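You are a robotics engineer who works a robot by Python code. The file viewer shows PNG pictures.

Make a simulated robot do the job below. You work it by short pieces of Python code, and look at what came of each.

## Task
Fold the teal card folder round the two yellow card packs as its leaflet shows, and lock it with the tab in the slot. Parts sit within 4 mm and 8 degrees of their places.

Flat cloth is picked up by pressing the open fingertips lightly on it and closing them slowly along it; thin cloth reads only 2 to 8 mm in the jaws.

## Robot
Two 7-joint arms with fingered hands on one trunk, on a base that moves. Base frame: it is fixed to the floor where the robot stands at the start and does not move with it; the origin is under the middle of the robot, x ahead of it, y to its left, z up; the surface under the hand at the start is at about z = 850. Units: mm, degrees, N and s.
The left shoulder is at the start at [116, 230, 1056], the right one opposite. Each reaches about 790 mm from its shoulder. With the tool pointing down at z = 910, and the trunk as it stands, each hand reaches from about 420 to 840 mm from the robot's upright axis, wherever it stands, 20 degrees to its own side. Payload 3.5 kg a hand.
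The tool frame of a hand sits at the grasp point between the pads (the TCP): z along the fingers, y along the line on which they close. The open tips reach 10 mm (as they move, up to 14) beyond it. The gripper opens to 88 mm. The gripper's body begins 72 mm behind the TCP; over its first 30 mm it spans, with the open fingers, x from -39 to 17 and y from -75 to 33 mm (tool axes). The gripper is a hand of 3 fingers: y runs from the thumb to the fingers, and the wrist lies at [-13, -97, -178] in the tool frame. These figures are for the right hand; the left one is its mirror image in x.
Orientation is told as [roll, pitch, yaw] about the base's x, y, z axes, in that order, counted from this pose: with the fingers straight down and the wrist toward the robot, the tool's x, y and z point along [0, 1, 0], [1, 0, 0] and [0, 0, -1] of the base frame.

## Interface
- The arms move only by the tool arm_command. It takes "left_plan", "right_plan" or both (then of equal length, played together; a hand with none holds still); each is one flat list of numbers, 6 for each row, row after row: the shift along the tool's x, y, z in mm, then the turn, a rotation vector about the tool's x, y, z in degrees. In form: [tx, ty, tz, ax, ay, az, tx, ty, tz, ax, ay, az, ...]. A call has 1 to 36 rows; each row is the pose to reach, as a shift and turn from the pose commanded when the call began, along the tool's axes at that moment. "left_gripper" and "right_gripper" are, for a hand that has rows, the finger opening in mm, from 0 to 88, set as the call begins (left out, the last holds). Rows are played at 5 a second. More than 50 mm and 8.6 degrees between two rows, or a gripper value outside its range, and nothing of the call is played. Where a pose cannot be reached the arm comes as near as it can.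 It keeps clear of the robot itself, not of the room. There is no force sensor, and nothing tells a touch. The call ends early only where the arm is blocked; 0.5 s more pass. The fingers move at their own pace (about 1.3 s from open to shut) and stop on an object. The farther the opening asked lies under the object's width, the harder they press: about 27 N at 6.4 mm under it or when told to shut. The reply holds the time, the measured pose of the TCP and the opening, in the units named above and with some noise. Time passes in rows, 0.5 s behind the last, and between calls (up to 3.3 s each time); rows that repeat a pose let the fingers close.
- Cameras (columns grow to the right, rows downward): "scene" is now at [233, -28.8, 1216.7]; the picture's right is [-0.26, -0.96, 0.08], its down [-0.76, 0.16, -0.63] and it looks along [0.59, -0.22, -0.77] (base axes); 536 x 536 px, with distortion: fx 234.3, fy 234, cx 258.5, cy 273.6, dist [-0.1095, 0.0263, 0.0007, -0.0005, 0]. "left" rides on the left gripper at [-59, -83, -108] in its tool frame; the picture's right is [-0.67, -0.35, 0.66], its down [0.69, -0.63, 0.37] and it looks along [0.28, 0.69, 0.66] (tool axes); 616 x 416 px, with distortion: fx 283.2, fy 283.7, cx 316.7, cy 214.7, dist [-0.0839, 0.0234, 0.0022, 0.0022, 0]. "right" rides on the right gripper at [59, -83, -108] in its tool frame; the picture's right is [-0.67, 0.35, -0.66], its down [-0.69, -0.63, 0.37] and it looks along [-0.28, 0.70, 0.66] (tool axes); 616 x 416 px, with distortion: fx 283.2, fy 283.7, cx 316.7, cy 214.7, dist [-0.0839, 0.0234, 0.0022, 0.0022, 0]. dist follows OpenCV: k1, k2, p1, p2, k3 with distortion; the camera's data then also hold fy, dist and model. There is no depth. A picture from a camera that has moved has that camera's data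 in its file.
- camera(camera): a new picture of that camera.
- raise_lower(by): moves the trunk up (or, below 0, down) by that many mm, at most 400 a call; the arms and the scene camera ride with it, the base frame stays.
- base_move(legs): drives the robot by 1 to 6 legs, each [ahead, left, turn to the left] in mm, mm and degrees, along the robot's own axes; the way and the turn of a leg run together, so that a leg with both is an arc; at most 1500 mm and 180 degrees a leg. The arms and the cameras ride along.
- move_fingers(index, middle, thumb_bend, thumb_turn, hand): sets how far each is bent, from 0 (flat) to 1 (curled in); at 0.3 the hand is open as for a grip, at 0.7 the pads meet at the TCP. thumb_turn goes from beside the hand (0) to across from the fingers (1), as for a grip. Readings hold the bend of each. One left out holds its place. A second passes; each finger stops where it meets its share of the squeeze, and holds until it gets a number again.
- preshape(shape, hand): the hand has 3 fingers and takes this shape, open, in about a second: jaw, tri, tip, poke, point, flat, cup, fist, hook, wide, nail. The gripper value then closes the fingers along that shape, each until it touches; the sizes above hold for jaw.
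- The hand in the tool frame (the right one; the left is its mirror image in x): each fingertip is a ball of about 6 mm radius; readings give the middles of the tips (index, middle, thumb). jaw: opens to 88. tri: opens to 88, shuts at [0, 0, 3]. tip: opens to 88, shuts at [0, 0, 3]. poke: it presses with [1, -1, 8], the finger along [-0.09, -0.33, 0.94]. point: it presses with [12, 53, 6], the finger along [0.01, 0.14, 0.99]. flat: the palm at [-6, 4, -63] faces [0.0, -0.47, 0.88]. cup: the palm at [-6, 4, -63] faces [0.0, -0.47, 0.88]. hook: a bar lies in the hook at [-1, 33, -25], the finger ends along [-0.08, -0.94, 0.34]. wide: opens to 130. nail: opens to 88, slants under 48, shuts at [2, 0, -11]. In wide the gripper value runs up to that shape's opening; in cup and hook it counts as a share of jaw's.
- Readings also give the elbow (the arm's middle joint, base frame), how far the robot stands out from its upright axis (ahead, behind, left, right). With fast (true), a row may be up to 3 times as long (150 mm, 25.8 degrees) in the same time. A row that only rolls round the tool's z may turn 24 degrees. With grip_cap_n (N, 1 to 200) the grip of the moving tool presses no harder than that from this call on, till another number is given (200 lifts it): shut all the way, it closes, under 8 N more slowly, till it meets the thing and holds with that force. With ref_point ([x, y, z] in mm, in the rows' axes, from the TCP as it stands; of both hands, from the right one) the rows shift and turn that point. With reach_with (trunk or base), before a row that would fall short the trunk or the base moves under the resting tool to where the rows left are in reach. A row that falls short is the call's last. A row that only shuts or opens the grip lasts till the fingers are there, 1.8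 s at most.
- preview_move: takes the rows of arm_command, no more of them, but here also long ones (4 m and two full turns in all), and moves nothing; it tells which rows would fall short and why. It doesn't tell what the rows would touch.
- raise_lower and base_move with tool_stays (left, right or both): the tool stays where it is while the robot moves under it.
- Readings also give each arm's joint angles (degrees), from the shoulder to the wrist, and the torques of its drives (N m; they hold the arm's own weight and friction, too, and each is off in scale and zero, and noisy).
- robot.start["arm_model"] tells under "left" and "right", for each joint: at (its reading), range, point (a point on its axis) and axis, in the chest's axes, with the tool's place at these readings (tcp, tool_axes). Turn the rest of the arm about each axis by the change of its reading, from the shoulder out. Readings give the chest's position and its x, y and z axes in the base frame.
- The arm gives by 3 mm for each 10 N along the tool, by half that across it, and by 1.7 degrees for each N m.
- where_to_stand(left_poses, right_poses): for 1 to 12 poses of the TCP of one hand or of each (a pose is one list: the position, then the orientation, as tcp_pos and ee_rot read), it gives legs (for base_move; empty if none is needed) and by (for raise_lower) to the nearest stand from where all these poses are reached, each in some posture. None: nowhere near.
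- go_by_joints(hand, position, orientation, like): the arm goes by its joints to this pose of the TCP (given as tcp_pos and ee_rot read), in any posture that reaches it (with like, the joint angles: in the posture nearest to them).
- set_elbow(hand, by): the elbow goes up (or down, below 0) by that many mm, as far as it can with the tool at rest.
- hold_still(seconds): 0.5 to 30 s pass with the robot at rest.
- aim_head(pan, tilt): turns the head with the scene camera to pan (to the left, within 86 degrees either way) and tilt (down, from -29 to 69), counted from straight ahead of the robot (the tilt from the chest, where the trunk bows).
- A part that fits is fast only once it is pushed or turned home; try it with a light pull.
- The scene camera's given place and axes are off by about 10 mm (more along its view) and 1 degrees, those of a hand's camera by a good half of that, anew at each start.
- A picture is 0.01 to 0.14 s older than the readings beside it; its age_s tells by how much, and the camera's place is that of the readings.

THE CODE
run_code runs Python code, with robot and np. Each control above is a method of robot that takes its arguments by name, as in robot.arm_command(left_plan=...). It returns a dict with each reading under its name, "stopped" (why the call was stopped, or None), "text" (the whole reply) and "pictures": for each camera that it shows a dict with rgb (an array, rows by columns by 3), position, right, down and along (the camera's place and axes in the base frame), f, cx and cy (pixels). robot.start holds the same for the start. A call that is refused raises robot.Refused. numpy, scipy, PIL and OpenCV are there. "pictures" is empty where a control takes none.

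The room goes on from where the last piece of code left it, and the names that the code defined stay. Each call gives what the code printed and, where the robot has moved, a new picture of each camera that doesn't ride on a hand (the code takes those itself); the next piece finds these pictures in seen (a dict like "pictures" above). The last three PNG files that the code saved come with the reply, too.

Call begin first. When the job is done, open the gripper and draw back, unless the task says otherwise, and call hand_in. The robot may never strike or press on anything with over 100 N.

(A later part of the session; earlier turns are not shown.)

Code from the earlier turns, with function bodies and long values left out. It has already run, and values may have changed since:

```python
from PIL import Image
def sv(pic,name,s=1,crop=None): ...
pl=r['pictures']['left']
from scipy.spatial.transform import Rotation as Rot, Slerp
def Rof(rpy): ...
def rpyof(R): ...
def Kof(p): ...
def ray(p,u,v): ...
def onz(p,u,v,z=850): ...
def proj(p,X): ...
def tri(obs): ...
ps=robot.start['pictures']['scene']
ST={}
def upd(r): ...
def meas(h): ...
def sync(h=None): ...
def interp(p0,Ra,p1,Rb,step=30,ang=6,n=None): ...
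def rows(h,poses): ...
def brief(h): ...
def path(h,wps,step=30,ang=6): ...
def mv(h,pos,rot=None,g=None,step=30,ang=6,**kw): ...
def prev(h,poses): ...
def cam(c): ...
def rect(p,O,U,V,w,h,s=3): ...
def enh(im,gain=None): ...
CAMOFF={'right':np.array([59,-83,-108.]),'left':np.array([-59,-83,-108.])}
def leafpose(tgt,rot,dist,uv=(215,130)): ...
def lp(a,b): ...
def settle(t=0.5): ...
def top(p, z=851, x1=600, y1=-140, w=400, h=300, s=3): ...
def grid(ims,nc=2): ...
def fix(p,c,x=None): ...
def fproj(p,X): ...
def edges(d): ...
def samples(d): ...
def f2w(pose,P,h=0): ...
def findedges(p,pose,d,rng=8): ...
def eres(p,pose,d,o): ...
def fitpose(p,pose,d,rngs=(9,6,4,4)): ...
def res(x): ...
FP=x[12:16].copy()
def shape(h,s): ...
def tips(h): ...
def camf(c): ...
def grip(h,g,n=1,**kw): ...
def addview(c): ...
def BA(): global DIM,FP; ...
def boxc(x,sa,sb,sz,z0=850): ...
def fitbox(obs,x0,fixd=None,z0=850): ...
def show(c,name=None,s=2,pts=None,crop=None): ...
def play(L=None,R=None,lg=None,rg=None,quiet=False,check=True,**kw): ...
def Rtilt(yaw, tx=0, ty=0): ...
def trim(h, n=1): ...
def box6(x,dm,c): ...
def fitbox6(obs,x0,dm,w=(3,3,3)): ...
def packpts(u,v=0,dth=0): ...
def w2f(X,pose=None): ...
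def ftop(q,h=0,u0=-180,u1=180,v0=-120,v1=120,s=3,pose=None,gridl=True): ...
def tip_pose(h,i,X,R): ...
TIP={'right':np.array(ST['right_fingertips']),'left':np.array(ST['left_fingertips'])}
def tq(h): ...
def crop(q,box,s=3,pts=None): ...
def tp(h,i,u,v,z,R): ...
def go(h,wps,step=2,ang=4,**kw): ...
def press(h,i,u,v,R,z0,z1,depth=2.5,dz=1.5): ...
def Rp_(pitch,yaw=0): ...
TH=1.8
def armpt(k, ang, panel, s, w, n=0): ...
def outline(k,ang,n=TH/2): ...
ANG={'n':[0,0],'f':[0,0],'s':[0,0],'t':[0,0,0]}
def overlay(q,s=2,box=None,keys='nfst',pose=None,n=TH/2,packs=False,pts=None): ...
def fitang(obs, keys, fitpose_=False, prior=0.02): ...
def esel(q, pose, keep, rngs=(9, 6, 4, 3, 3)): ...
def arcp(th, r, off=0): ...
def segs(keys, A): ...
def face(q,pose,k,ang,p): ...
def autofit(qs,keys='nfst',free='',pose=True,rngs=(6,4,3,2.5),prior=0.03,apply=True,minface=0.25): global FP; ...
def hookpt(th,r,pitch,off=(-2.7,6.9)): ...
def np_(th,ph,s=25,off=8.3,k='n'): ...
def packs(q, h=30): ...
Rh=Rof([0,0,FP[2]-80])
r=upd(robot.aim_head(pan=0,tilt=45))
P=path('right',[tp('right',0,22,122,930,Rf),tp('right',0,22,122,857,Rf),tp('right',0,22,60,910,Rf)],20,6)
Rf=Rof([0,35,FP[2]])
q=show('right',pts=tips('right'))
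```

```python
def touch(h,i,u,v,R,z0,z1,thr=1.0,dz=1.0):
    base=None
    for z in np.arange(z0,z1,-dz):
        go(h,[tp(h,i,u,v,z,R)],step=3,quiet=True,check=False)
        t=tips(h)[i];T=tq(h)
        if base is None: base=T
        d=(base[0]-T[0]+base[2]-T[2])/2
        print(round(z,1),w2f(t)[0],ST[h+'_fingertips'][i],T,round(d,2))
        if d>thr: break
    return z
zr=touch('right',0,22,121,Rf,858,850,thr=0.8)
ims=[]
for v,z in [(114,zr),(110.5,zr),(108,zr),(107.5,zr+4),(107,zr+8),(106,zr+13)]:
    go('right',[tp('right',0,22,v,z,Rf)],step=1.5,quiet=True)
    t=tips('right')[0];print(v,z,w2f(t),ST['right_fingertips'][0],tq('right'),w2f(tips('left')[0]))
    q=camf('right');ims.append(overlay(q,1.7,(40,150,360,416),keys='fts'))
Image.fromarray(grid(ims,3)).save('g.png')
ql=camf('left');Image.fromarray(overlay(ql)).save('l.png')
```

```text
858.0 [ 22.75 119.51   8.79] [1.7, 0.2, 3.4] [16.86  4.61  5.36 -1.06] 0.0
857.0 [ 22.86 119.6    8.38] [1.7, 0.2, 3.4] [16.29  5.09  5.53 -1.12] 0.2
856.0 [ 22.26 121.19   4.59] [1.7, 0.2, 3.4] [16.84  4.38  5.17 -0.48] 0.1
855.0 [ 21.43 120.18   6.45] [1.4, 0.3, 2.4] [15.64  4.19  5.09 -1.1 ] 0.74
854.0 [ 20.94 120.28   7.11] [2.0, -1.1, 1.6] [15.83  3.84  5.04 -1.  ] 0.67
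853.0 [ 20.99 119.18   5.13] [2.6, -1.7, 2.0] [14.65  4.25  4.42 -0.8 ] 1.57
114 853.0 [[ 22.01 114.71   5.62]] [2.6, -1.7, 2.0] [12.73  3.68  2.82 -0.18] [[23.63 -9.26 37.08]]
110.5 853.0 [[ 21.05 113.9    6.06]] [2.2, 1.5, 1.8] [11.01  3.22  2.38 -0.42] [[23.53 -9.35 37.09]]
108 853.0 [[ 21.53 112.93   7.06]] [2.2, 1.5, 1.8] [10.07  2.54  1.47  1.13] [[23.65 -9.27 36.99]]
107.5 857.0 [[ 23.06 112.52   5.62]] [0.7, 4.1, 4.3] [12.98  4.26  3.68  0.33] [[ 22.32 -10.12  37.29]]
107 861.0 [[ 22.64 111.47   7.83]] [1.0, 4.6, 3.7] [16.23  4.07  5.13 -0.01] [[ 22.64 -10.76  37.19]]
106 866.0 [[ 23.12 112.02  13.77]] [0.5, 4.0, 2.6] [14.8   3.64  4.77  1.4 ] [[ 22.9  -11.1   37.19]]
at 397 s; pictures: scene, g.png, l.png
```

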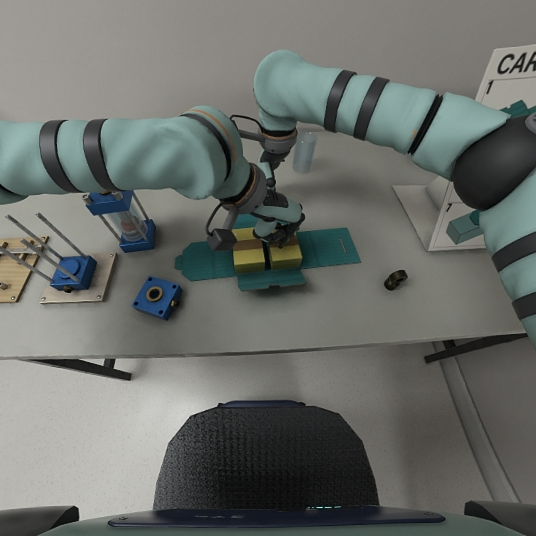

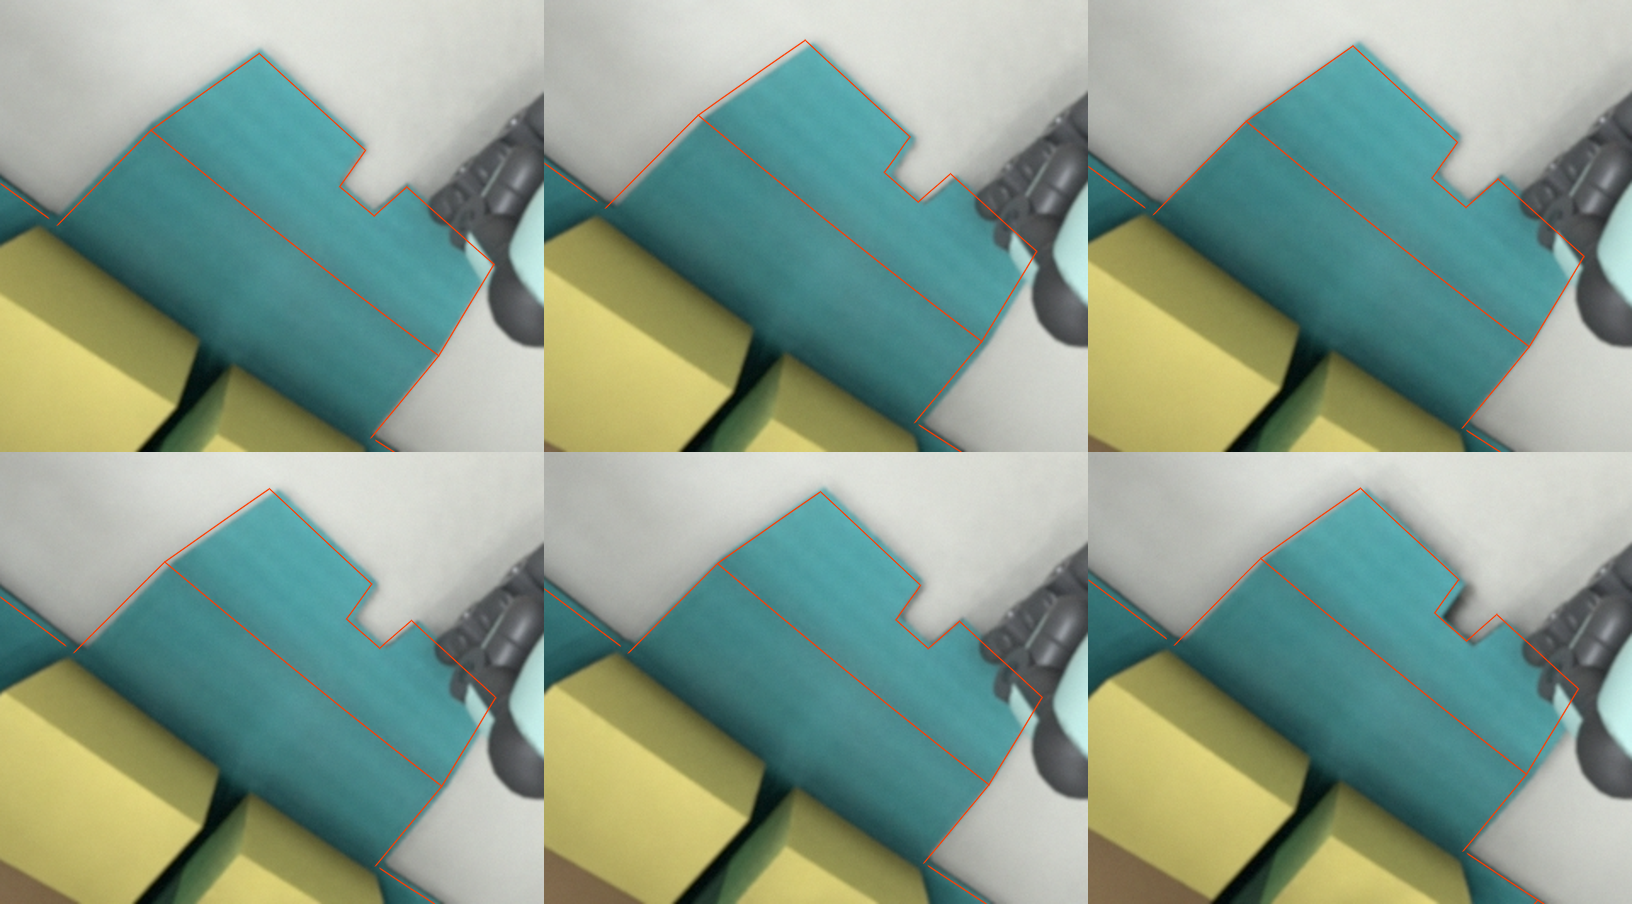

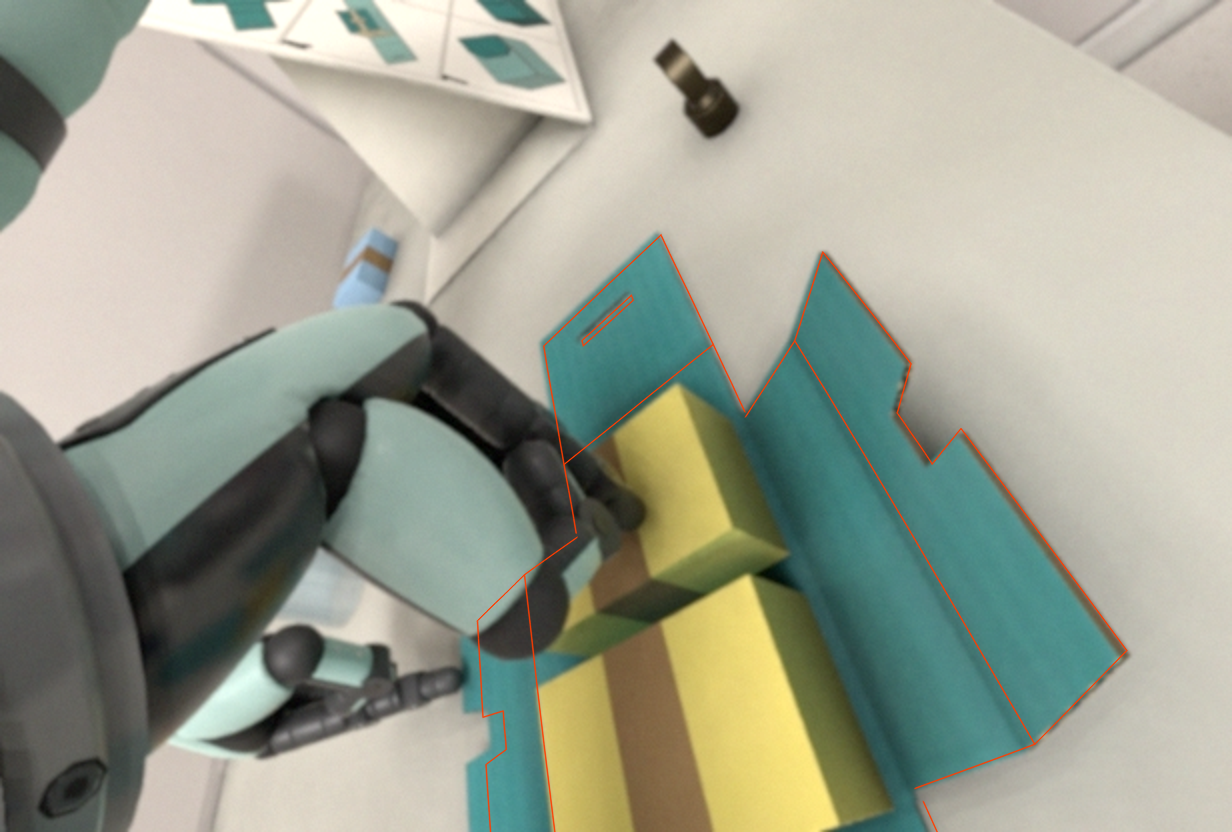

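```python
def hookf(th,r,dp,off=(3.5,6)):
    t=np.radians(th);a=np.radians(dp)
    ov=off[0]*np.cos(a)-off[1]*np.sin(a);oz=off[0]*np.sin(a)+off[1]*np.cos(a)
    return 41.75+r*np.cos(t)+ov,FP[3]-0.9+r*np.sin(t)+oz
ims=[]
for th,r,dp in [(17,61.5,3),(25,61.2,6),(32,61,9),(38,60.5,12),(44,60,14),(50,59.5,15)]:
    v,z=hookf(th,r,dp);R=Rof([0,35-dp,FP[2]])
    go('right',[tp('right',0,22,v,z,R)],step=2.5,ang=2,quiet=True)
    t=tips('right')[0];print(round(v,1),round(z,1),w2f(t),ST['right_fingertips'][0],tq('right'),w2f(tips('left')[0]))
    ANG['f']=[th-10,20]
    q=camf('left');ims.append(overlay(q,2,(60,216,340,416),keys='f'))
Image.fromarray(grid(ims,3)).save('g.png')
q=camf('right');Image.fromarray(overlay(q)).save('r.png')
```

```text
103.7 874.2 [[ 25.26 107.93  24.48]] [0.6, 2.3, 2.7] [14.31  2.64  4.8   0.68] [[ 22.79 -11.19  37.19]]
100.1 882.2 [[ 21.94 100.9   32.63]] [1.8, 1.3, 3.0] [14.32  3.62  4.94 -0.01] [[ 22.78 -11.18  37.29]]
96.0 888.8 [[22.64 94.29 40.63]] [2.0, -0.9, 1.5] [15.22  4.2   6.16 -1.19] [[ 23.8  -11.22  37.19]]
91.6 893.9 [[22.73 91.01 43.95]] [2.1, 0.0, 2.0] [15.6   4.16  5.98 -1.42] [[ 22.69 -10.91  37.79]]
86.9 898.4 [[22.35 85.89 49.72]] [2.1, 0.0, 2.0] [15.3   4.24  6.07 -1.53] [[ 22.79 -10.92  37.79]]
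81.8 902.3 [[22.41 81.79 51.91]] [2.1, 0.0, 2.0] [15.09  4.39  6.18 -1.63] [[ 22.79 -10.92  37.79]]
at 405 s; pictures: scene, g.png, r.png
```

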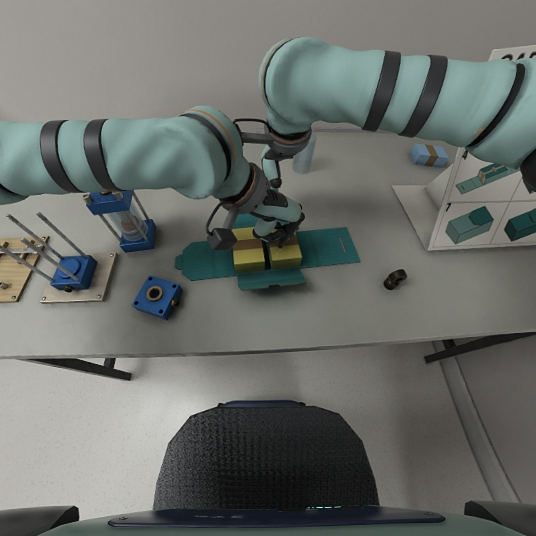

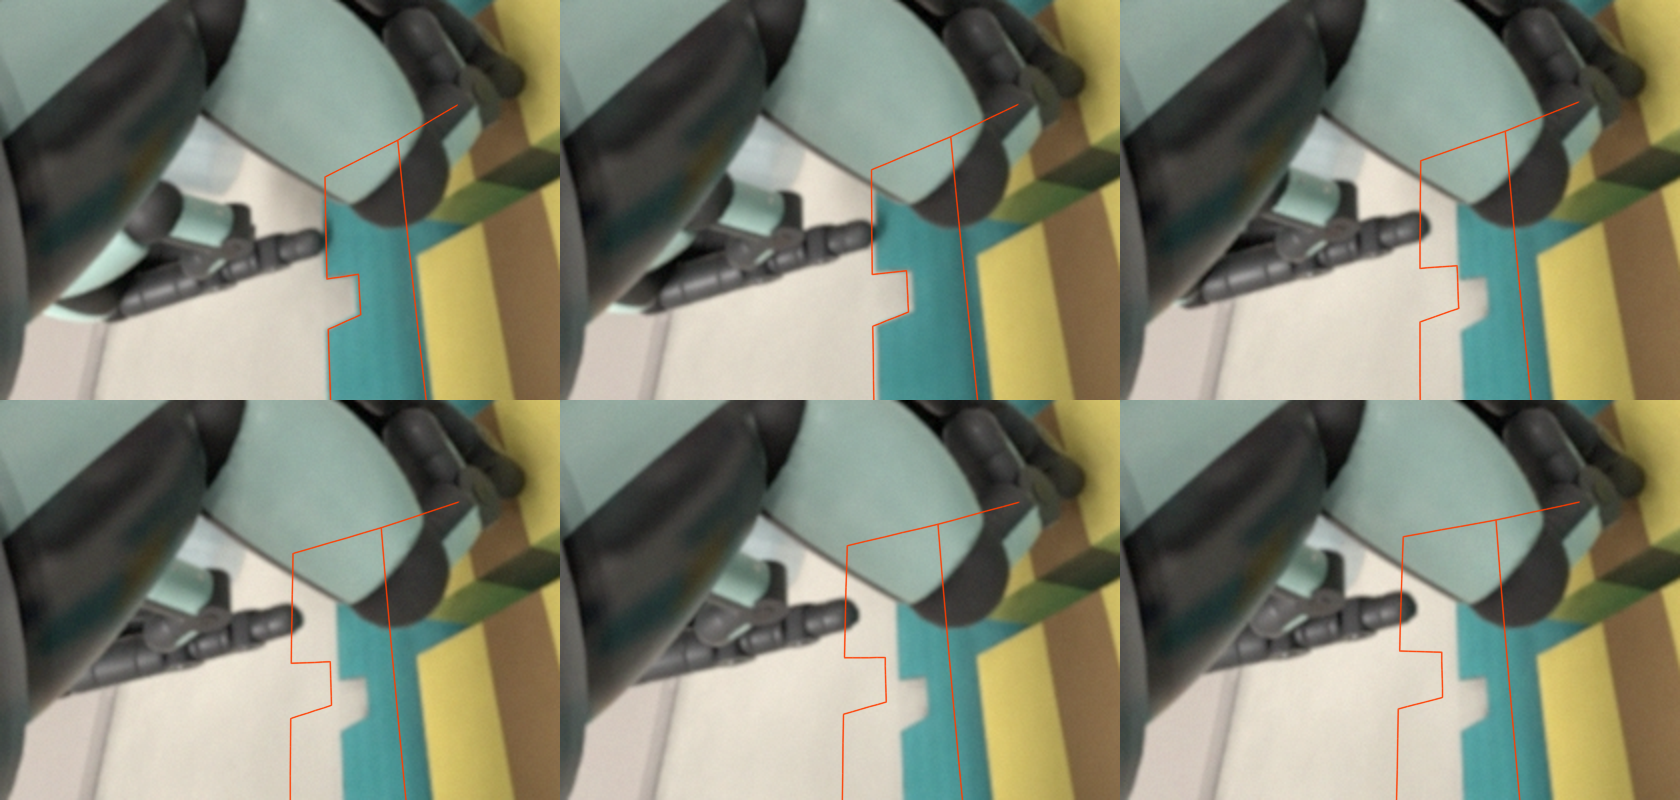

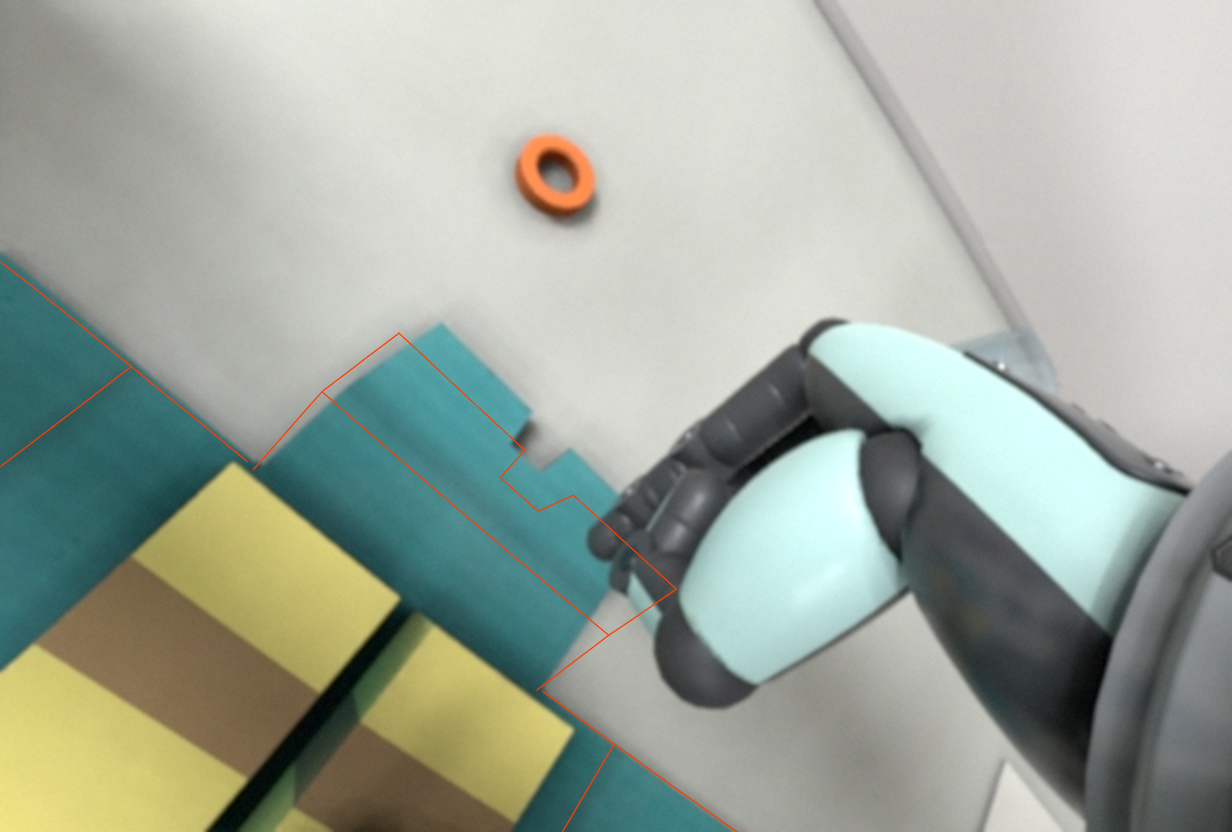

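```python
ANG['f']=[2,18];ql=camf('left')
autofit([q,ql],'nfst','f',rngs=(7,5,3,2.5))
print(armpt('f',ANG['f'],1,34.2,0,-TH/2))
Image.fromarray(overlay(ql)).save('l.png')
```

```text
{'f': array([-6. , 33.7])} [ 467.37 -325.41    7.06  850.91] rms 0.6 {'f0': 8, 'f1': 28, 't1': 1, 'n0': 12, 'n1': 26, 's1': 21, 's0': 7, 't0': 1}
[  0.   105.31  10.73]
at 405 s; pictures: l.png
```

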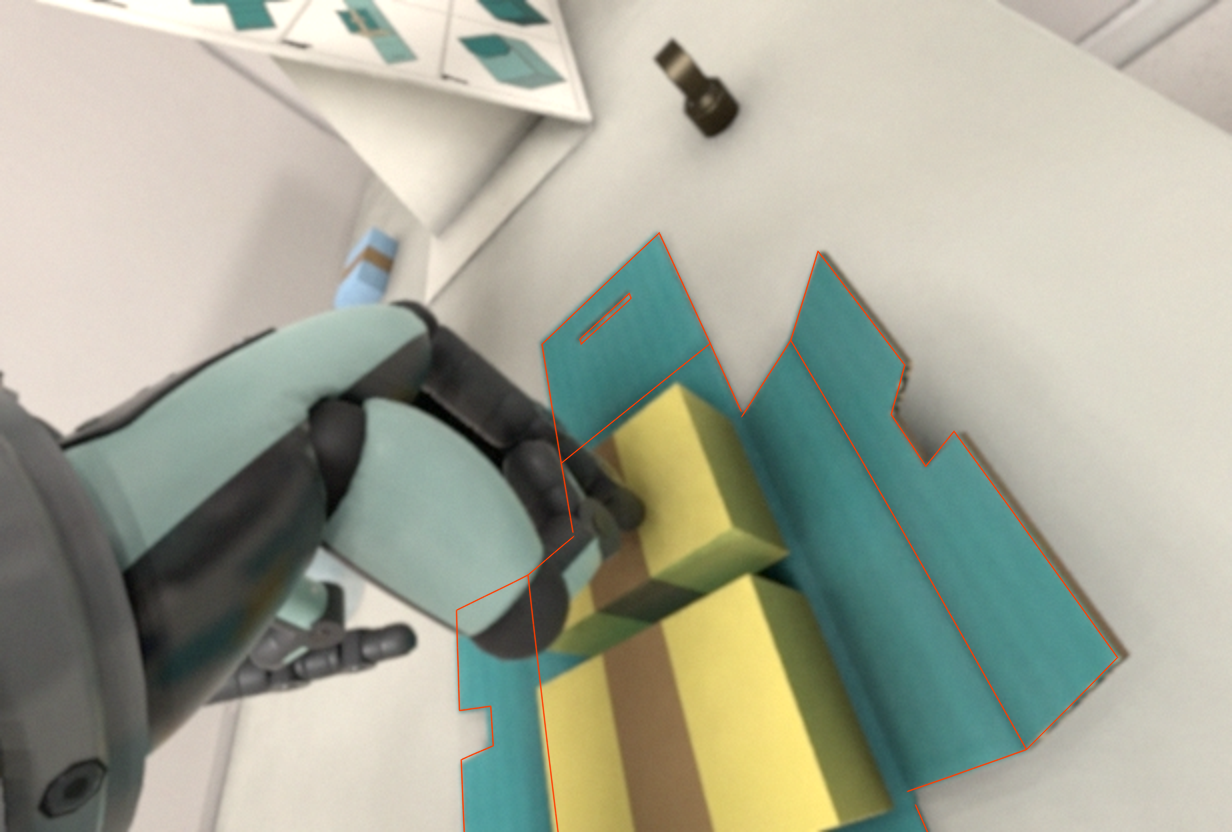

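```python
ANG['f']=[0,22];FP[:3]=[466.3,-325.4,7.2]
Rf=Rof([0,35,FP[2]])
go('right',[tp('right',0,26,122,900,Rf)],step=10,quiet=True)
Rh2=Rtilt(FP[2]-80,-22,0); print(Rh2[:,2])
go('left',[tp('left',0,22,-10,897,Rh),tp('left',0,20,-8,897,Rh2)],step=4,ang=4,quiet=True); settle(); trim('left'); print(ST['left_elbow'])
zl=touch('left',0,20,-8,Rh2,890,878,thr=3.0,dz=1.5)
go('right',[tp('right',0,26,120,857,Rf),tp('right',0,26,104,857,Rf)],step=4,quiet=True); print(w2f(tips('right')[0]),tq('right'))
ims=[overlay(camf('right'),1.3,(0,100,400,416),keys='fts')]
for th,ph in [(5,28),(18,30),(32,30),(46,30),(60,30)]:
    v,z=np_(th,ph,s=25,off=7,k='f')
    go('right',[tp('right',0,26,v,z,Rf)],step=3,quiet=True)
    t=tips('right')[0];print(round(v,1),round(z,1),w2f(t),ST['right_fingertips'][0],tq('right'),w2f(tips('left')[0]))
    ANG['f']=[th,ph]
    q=camf('right');ims.append(overlay(q,1.3,(0,100,400,416),keys='fts'))
Image.fromarray(grid(ims,3)).save('g.png')
Image.fromarray(overlay(camf('left'))).save('l.png')
```

```text
[ 0.11 -0.36 -0.93]
EXTRA ['stopped in row 10 (left hand): the arm was blocked; the commanded pose is now the measured one']
STOPPED stopped in row 10 (left hand): the arm was blocked; the commanded pose is now the measured one
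left: pos [ 460.9 -344.6  900.9] rot [  0.3 -17.6 -72.5] err [-1.38 -0.55  1.88] ang 4.4 gap 0.0
Traceback (most recent call last):
  File "code74", line 6, in <module>
    go('left',[tp('left',0,22,-10,897,Rh),tp('left',0,20,-8,897,Rh2)],step=4,ang=4,quiet=True); settle(); trim('left'); print(ST['left_elbow'])
    ~~^^^^^^^^^^^^^^^^^^^^^^^^^^^^^^^^^^^^^^^^^^^^^^^^^^^^^^^^^^^^^^^^^^^^^^^^^^^^^^^^^^^^^^^^
  File "code47", line 5, in go
    P=path(h,wps,step,ang); return play(L=P,**kw) if h=='left' else play(R=P,**kw)
                                   ~~~~^^^^^^^^^^
  File "code20", line 25, in play
    raise RuntimeError('stopped')
RuntimeError: stopped
at 409 s; pictures: scene
```

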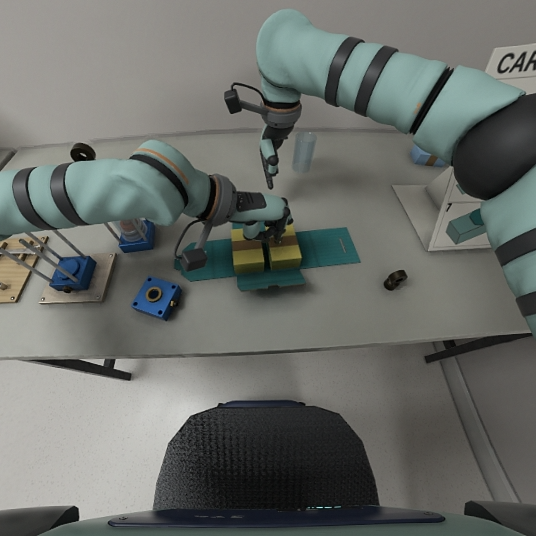

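```python
AM=robot.start['arm_model']
def links(h,ang=None):
    m=AM[h];ang=np.array(ST[h+'_joint angles']) if ang is None else np.array(ang)
    pts=[np.array(p,float) for p in m['point']]+[np.array(m['tcp'],float)];ax=[np.array(a,float) for a in m['axis']]
    for i in range(7):
        Rr=Rot.from_rotvec(ax[i]/np.linalg.norm(ax[i])*np.radians(ang[i]-m['at'][i])).as_matrix();o=pts[i]
        for j in range(i+1,8): pts[j]=o+Rr@(pts[j]-o)
        for j in range(i+1,7): ax[j]=Rr@ax[j]
    Cx=np.array(ST['chest axes']).T
    return np.array([np.array(ST['chest position'])+Cx@p for p in pts])
print(ST['left_joint angles'],ST['left_elbow'],ST['left_joint torques']);print(links('left'));print(meas('left')[0])
r=upd(robot.aim_head(pan=25,tilt=40));sc=r['pictures']['scene'];sv(enh(sc['rgb']),'s.png',2.5)
print('rods',[onz(ql0,u/2,v/2,z) for ql0 in [fix(pl,'left')] for (u,v) in [(898,578),(795,665),(883,798),(1008,710)] for z in (975,)])
print(tri([(ps,312/2,552/2),(fix(pl,'left'),795/2,665/2)]),tri([(ps,387/2,538/2),(fix(pl,'left'),898/2,578/2)]),tri([(ps,399/2,597/2),(fix(pl,'left'),1008/2,710/2)]))
print('eye',tri([(ps,477/2,407/2),(fix(pl,'left'),908/2,248/2)]))
```

```text
[90.9, 58.6, -67.0, 123.4, 84.5, -43.5, 31.0] [366.2, 76.8, 1041.2] [7.21, 4.89, 5.89, 0.93, 0.01, 0.42, -0.01]
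[[  91.99 -150.81 1031.24]
 [ 116.24  -89.21 1044.18]
 [ 186.16  -32.1  1043.12]
 [ 367.66   78.8  1040.71]
 [ 405.77   -9.27 1041.32]
 [ 425.55 -202.64 1043.12]
 [ 439.34 -245.41 1011.42]
 [ 458.74 -346.01  903.41]]
[ 460.9 -344.6  900.9]
Traceback (most recent call last):
  File "code75", line 13, in <module>
    r=upd(robot.aim_head(pan=25,tilt=40));sc=r['pictures']['scene'];sv(enh(sc['rgb']),'s.png',2.5)
                                             ~~~~~~~~~~~~~^^^^^^^^^
KeyError: 'scene'
at 410 s; pictures: scene
```

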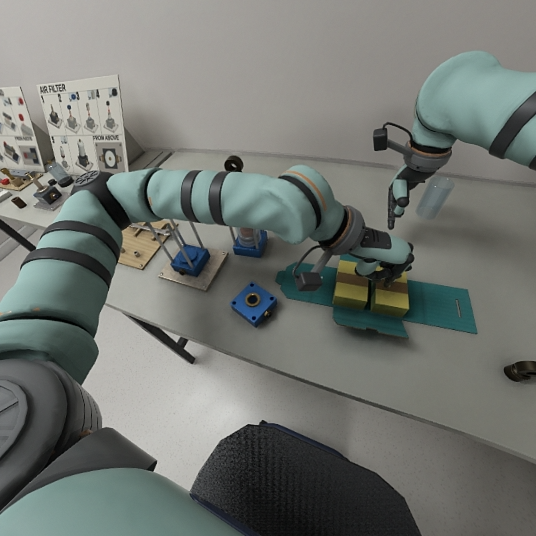

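```python
plf=fix(pl,'left')
print(tri([(ps,312/2,552/2),(plf,795/2,665/2)]));print(tri([(ps,387/2,538/2),(plf,898/2,578/2)]));print(tri([(ps,399/2,597/2),(plf,1008/2,710/2)]));print(tri([(ps,316/2,612/2),(plf,883/2,798/2)]))
print('eye',tri([(ps,477/2,407/2),(plf,908/2,248/2)]))
print('cyl base',[onz(plf,u/2,v/2,850) for u,v in [(1024,519),(1104,434),(930,447)]])
sc=seen['scene'];Image.fromarray(crop(sc,(60,120,340,340),4)).save('s.png')
```

```text
(array([438.72,  36.37, 981.97]), [5.331502013996755, 5.331502013996699])
(array([443.63, -10.92, 977.1 ]), [4.979348095962969, 4.979348095962935])
(array([394.13, -13.04, 979.35]), [5.516162960744946, 5.516162960744951])
(array([391.53,  33.32, 983.45]), [4.743965877279219, 4.74396587727909])
eye (array([ 513.3 ,  -88.74, 1021.07]), [2.3784322556513016, 2.3784322556512922])
cyl base [array([472.62, -56.72, 850.  ]), array([ 481.18, -113.11,  850.  ]), array([535.99, -50.01, 850.  ])]
at 410 s; pictures: s.png
```

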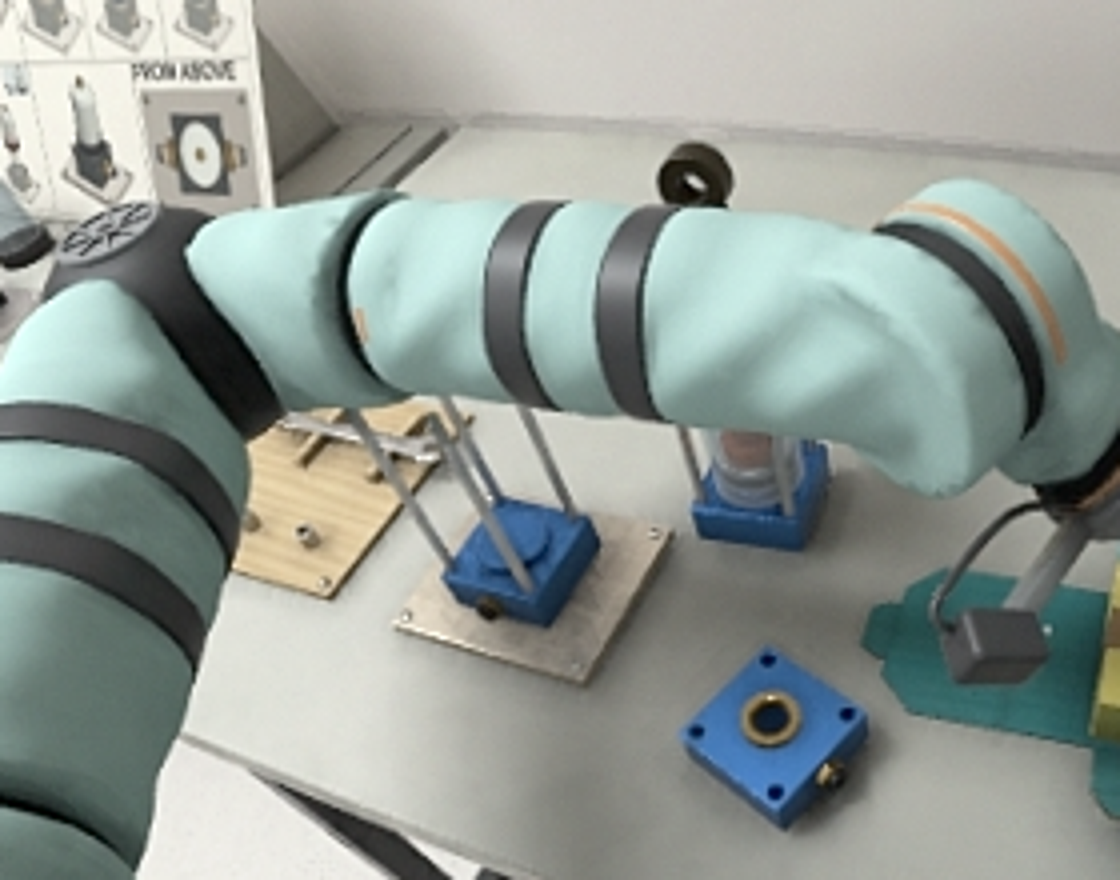

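```python
r=upd(robot.set_elbow(hand='left',by=150)); print(r['stopped'],ST['left_elbow'],brief('left'))
OBS={'rod1':([391.5,33,850],[391.5,33,985],4),'rod2':([394,-13,850],[394,-13,982],4),'rod3':([443.6,-11,850],[443.6,-11,982],4),'rod4':([438.7,36,850],[438.7,36,984],4),
     'cyl':([510,-86,850],[510,-86,950],45),'eye':([513,-89,950],[513,-89,1024],16),'glass':([708,-420,850],[708,-420,915],22)}
def segd(a,b,c,d):
    P=np.linspace(a,b,25);Q=np.linspace(c,d,25);return np.linalg.norm(P[:,None]-Q[None],axis=2).min()
def clear(h):
    L=links(h);p,R=meas(h);cm=p+R@CAMOFF[h]
    parts={'upper':(L[1],L[3],62),'fore0':(L[3],L[4],62),'fore':(L[4],L[5],50),'wrist':(L[5],L[6],52),'hand':(L[6],p+R@[0,-10,-80],42),'cam':(cm,cm+R@[0,-12,-12],25)}
    res=sorted((round(segd(a,b,np.array(c,float),np.array(d,float))-r1-r2),n,m) for n,(a,b,r1) in parts.items() for m,(c,d,r2) in OBS.items())
    print(h,'elbow',L[3].round(),'clear',res[:3]);return res[0][0]
clear('left');clear('right')
r=upd(robot.aim_head(pan=10,tilt=45))
```

```text
None [353.5, 36.8, 1186.9] left: pos [ 462.5 -345.9  899.9] rot [  0.2 -17.5 -72.4] err [ 1.6 -1.3 -1. ] ang 0.2 gap 0.0
left elbow [ 358.   39. 1184.] clear [(57, 'fore', 'eye'), (70, 'fore', 'cyl'), (73, 'wrist', 'cyl')]
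right elbow [ 421. -560. 1093.] clear [(65, 'hand', 'glass'), (106, 'wrist', 'glass'), (153, 'fore', 'glass')]
at 413 s; pictures: scene
```

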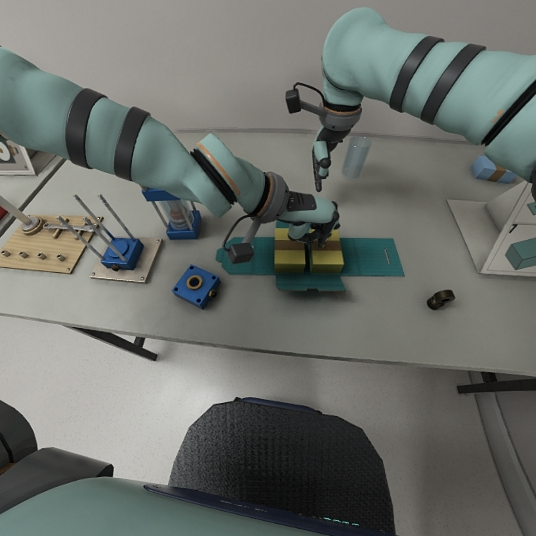

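```python
OBS['leaf']=([462,-648,852],[616,-639,1104],4);OBS['leaf2']=([466,-720,852],[620,-710,1104],4);OBS['leaf3']=([471,-790,852],[625,-780,1104],4)
def clear(h,quiet=False):
    L=links(h);p,R=meas(h);cm=p+R@CAMOFF[h]
    parts={'upper':(L[1],L[3],62),'fore0':(L[3],L[4],62),'fore':(L[4],L[5],50),'wrist':(L[5],L[6],52),'hand':(L[6],p+R@[0,-10,-80],42),'cam':(cm,cm+R@[0,-12,-12],25)}
    res=sorted((round(segd(a,b,np.array(c,float),np.array(d,float))-r1-r2),n,m) for n,(a,b,r1) in parts.items() for m,(c,d,r2) in OBS.items())
    if not quiet or res[0][0]<35: print(h,'elbow',L[3].round(),'clear',res[:3])
    return res[0][0]
def go(h,wps,step=2,ang=4,lim=15,**kw):
    P=path(h,wps,step,ang)
    for i in range(0,len(P),12):
        k=dict(kw)
        if i+12<len(P): k['quiet']=True
        play(L=P[i:i+12],**k) if h=='left' else play(R=P[i:i+12],**k)
        if clear(h,True)<lim: raise RuntimeError('clearance')
sync('left');Rh2=Rtilt(FP[2]-80,-18,0)
go('left',[tp('left',0,20,-8,895,Rh2)],step=4,quiet=True); settle(); trim('left')
zl=touch('left',0,20,-8,Rh2,890,878,thr=3.0,dz=1.5);clear('left')
go('right',[tp('right',0,26,120,857,Rf),tp('right',0,26,104,857,Rf)],step=4,quiet=True); print(w2f(tips('right')[0]),tq('right'))
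ims=[overlay(camf('right'),1.3,(0,100,400,416),keys='fts')]
for th,ph in [(5,28),(18,30),(32,30),(46,30),(60,30)]:
    v,z=np_(th,ph,s=25,off=7,k='f')
    go('right',[tp('right',0,26,v,z,Rf)],step=3,quiet=True)
    t=tips('right')[0];print(round(v,1),round(z,1),w2f(t),ST['right_fingertips'][0],tq('right'),w2f(tips('left')[0]))
    ANG['f']=[th,ph]
    q=camf('right');ims.append(overlay(q,1.3,(0,100,400,416),keys='fts'))
Image.fromarray(grid(ims,3)).save('g.png')
Image.fromarray(overlay(camf('left'))).save('l.png')
```

```text
trim left: pos [ 461.5 -342.6  898.2] rot [  0.  -18.1 -72.8] err [-0.83  1.59  1.07] ang 0.1 gap 0.0
890.0 [ 19.07 -10.45  38.72] [-3.4, -2.1, 1.8] [ 7.9   2.97  5.88 -1.19] 0.0
888.5 [18.21 -9.33 38.42] [-3.4, -2.1, 1.8] [ 8.27  3.09  5.73 -0.99] -0.11
887.0 [ 17.49 -10.25  37.12] [-3.4, -2.1, 1.8] [ 8.01  2.02  5.68 -1.45] 0.05
885.5 [ 17.75 -10.58  36.32] [-3.4, -2.1, 1.8] [ 8.    2.72  4.46 -0.88] 0.66
884.0 [17.67 -9.14 36.43] [-1.4, -2.1, 1.9] [ 6.99  1.81  3.13 -1.14] 1.83
882.5 [17.58 -9.03 36.03] [-1.4, -2.1, 1.9] [ 5.93  0.9   3.05 -0.34] 2.4
881.0 [17.52 -8.71 34.32] [-1.4, -2.1, 1.9] [ 4.9  -0.36  1.19  0.71] 3.84
left elbow [ 361.   44. 1169.] clear [(49, 'fore', 'eye'), (61, 'fore', 'cyl'), (65, 'wrist', 'cyl')]
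[[ 28.83 103.3    7.26]] [16.72  4.43  5.76 -1.08]
99.5 860.6 [[28.35 99.    9.94]] [1.6, 1.1, 3.2] [15.94  4.23  6.   -1.05] [[23.36 -6.66 36.37]]
95.1 874.1 [[27.07 96.54 24.54]] [2.7, 1.2, 2.4] [16.83  4.97  6.21 -1.25] [[23.46 -6.67 36.57]]
87.7 886.3 [[27.15 85.46 39.09]] [2.3, -2.0, 1.4] [16.11  4.11  6.12 -1.21] [[23.46 -6.67 36.57]]
77.5 896.4 [[26.43 74.   54.6 ]] [2.8, -6.7, -1.3] [16.13  4.26  6.2  -1.32] [[23.46 -6.67 36.57]]
65.3 903.6 [[27.74 62.01 57.41]] [2.6, -3.4, 0.9] [16.01  4.41  6.12 -1.49] [[23.44 -6.77 36.57]]
at 431 s; pictures: scene, g.png, l.png
```

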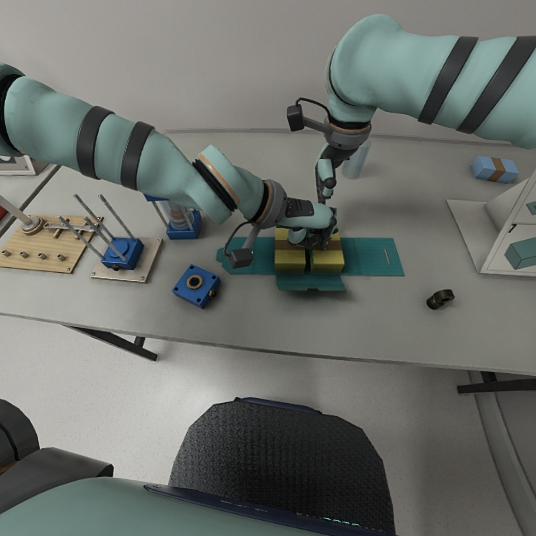

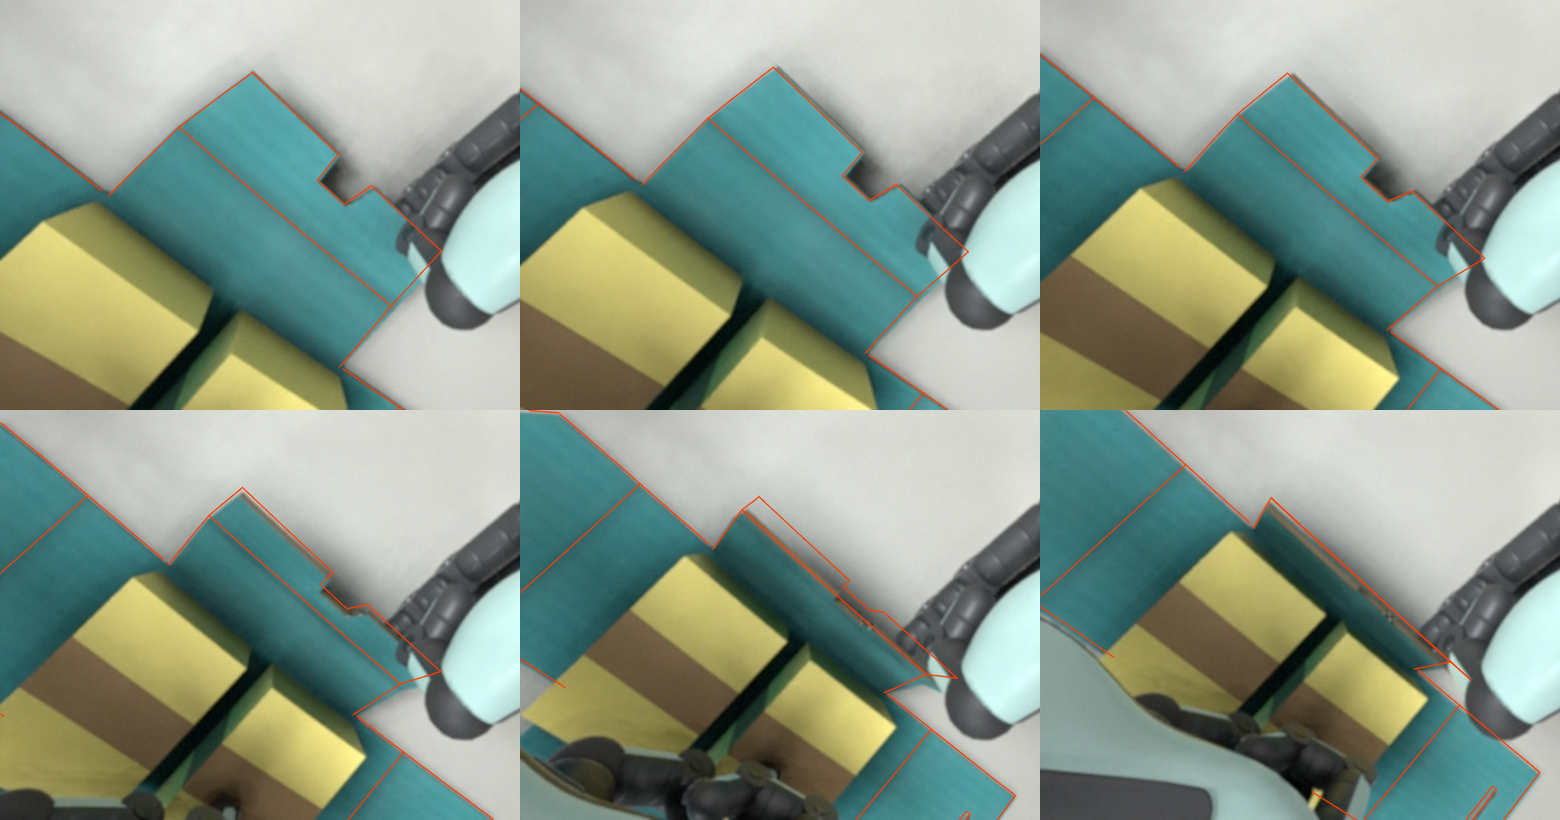

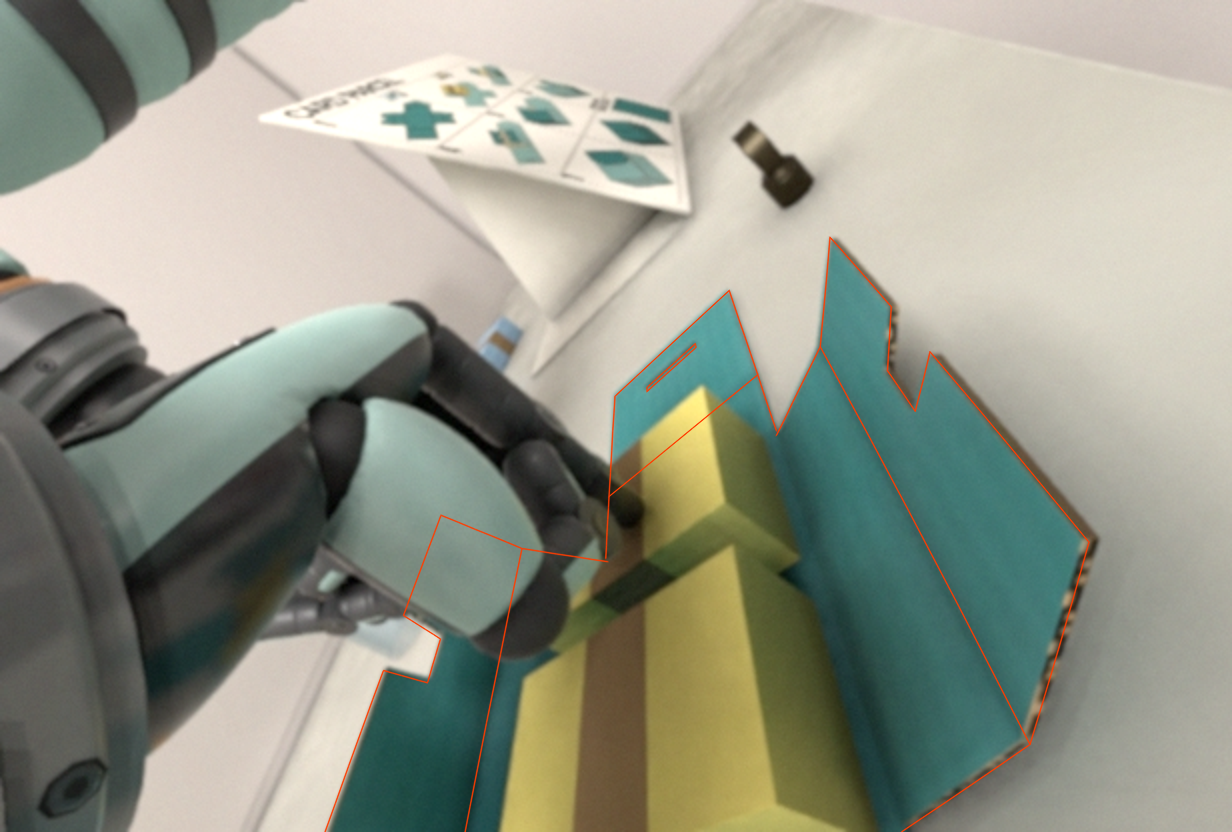

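```python
ims=[]
for th,ph in [(72,28),(82,28),(90,28)]:
    v,z=np_(th,ph,s=24,off=7,k='f')
    go('right',[tp('right',0,26,v,z,Rf)],step=3,quiet=True)
    t=tips('right')[0];print(round(v,1),round(z,1),w2f(t),ST['right_fingertips'][0],tq('right'),w2f(tips('left')[0]))
    ANG['f']=[th,ph]
    q=camf('right');ims.append(overlay(q,1.5,(0,100,400,416),keys='fts'))
Image.fromarray(grid(ims,3)).save('g.png')
ql=camf('left')
autofit([q,ql],'nfst','f',pose=False)
Image.fromarray(overlay(ql)).save('l.png')
```

```text
54.7 906.3 [[27.29 49.04 63.82]] [3.2, -7.1, -0.8] [15.75  3.99  6.08 -1.48] [[23.44 -6.77 36.57]]
44.7 907.7 [[26.48 40.8  64.25]] [3.1, -5.0, -0.1] [15.03  3.67  5.63 -1.34] [[23.34 -6.75 36.57]]
36.7 907.5 [[26.17 33.99 63.58]] [2.8, -4.2, 0.4] [14.82  3.81  5.87 -1.63] [[23.34 -6.75 36.57]]
{'f': array([87.8, 31.4])} [ 466.3  -325.4     7.2   850.91] rms 1.44 {'f1': 1, 's1': 11, 't0': 6, 't1': 13, 'n0': 7, 'n1': 17, 's0': 7}
at 435 s; pictures: scene, g.png, l.png
```

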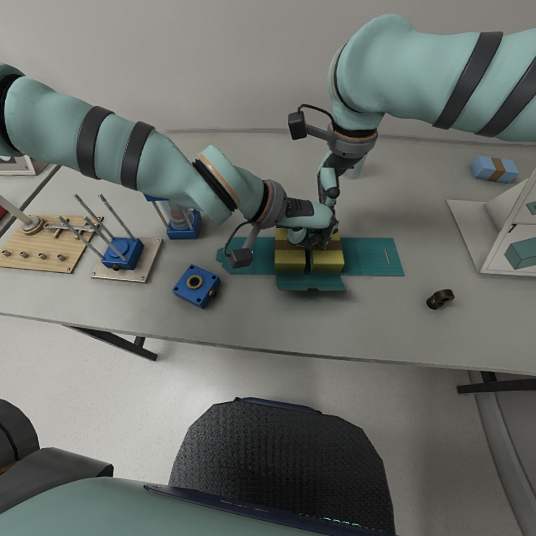

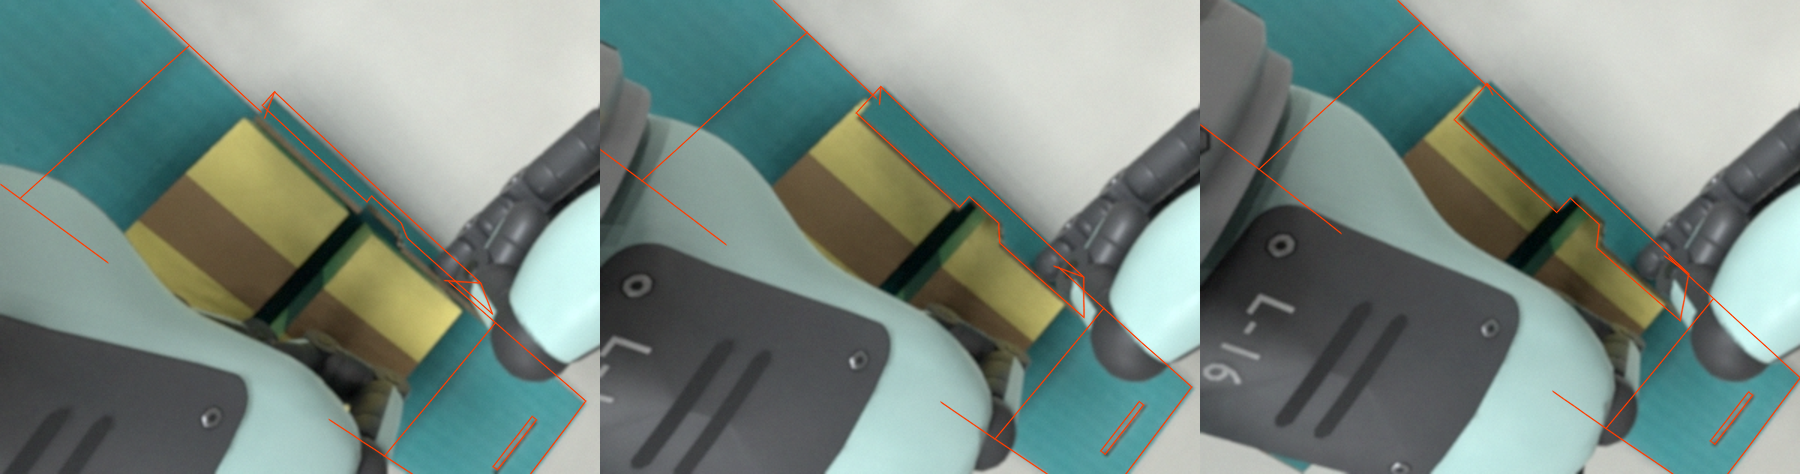

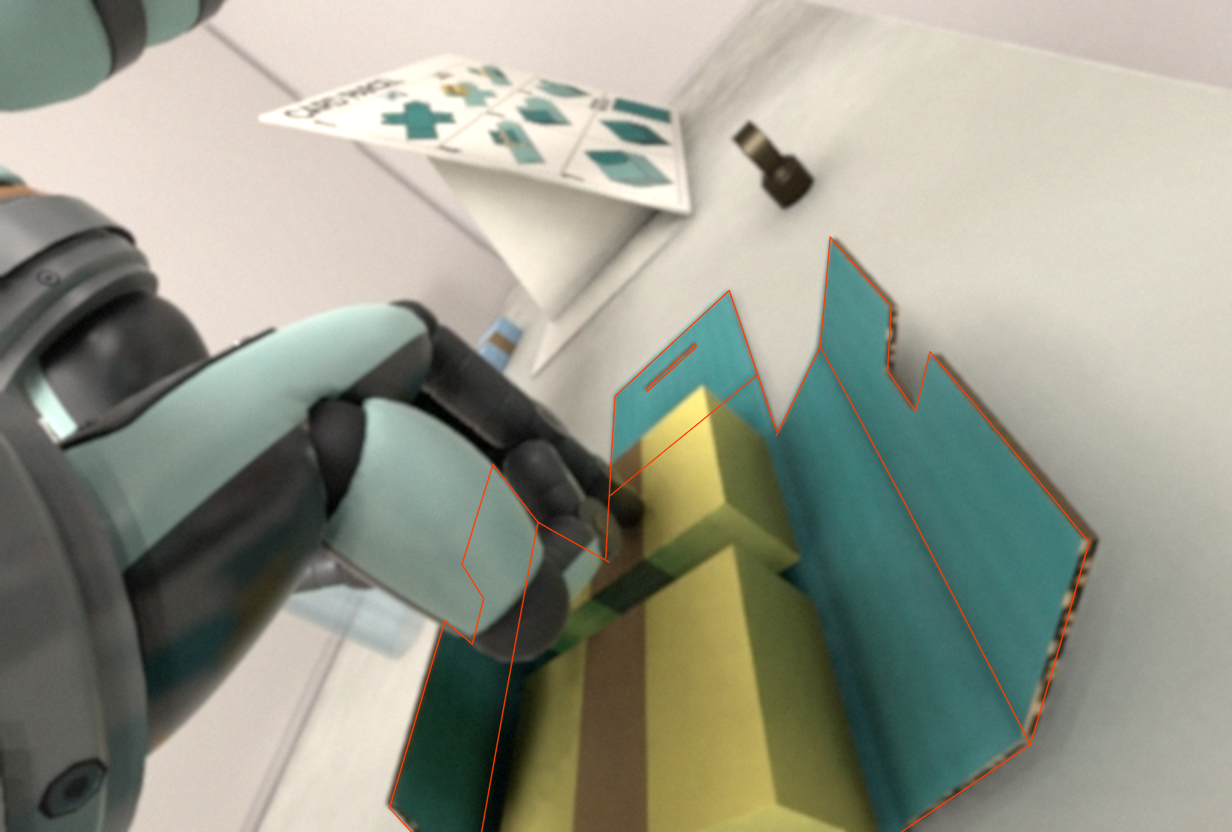

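```python
v,z=np_(92,28,s=24,off=7,k='f');go('right',[tp('right',0,26,v,z,Rf)],step=2,quiet=True)
settle(3)
go('right',[tp('right',0,26,55,908,Rf),tp('right',0,26,80,906,Rf),tp('right',0,40,90,950,Rf)],step=5,quiet=True)
go('right',[(f2w(FP,[[130,10,120]])[0],Rof([0,15,FP[2]+25]))],step=20,ang=6,quiet=True); settle()
q=camf('right');ql=camf('left');ANG['f']=[62,22]
autofit([q,ql],'nfst','nf',rngs=(8,6,4,3,2.5))
Image.fromarray(overlay(q)).save('r.png');Image.fromarray(overlay(ql)).save('l.png')
```

```text
{'n': array([28.5, 24.3]), 'f': array([61.3, 28. ])} [ 465.99 -326.8     7.1   850.91] rms 0.68 {'n0': 13, 'n1': 28, 'f0': 2, 'f1': 30, 's0': 19, 's1': 45, 't0': 7, 't1': 6}
at 446 s; pictures: scene, r.png, l.png
```

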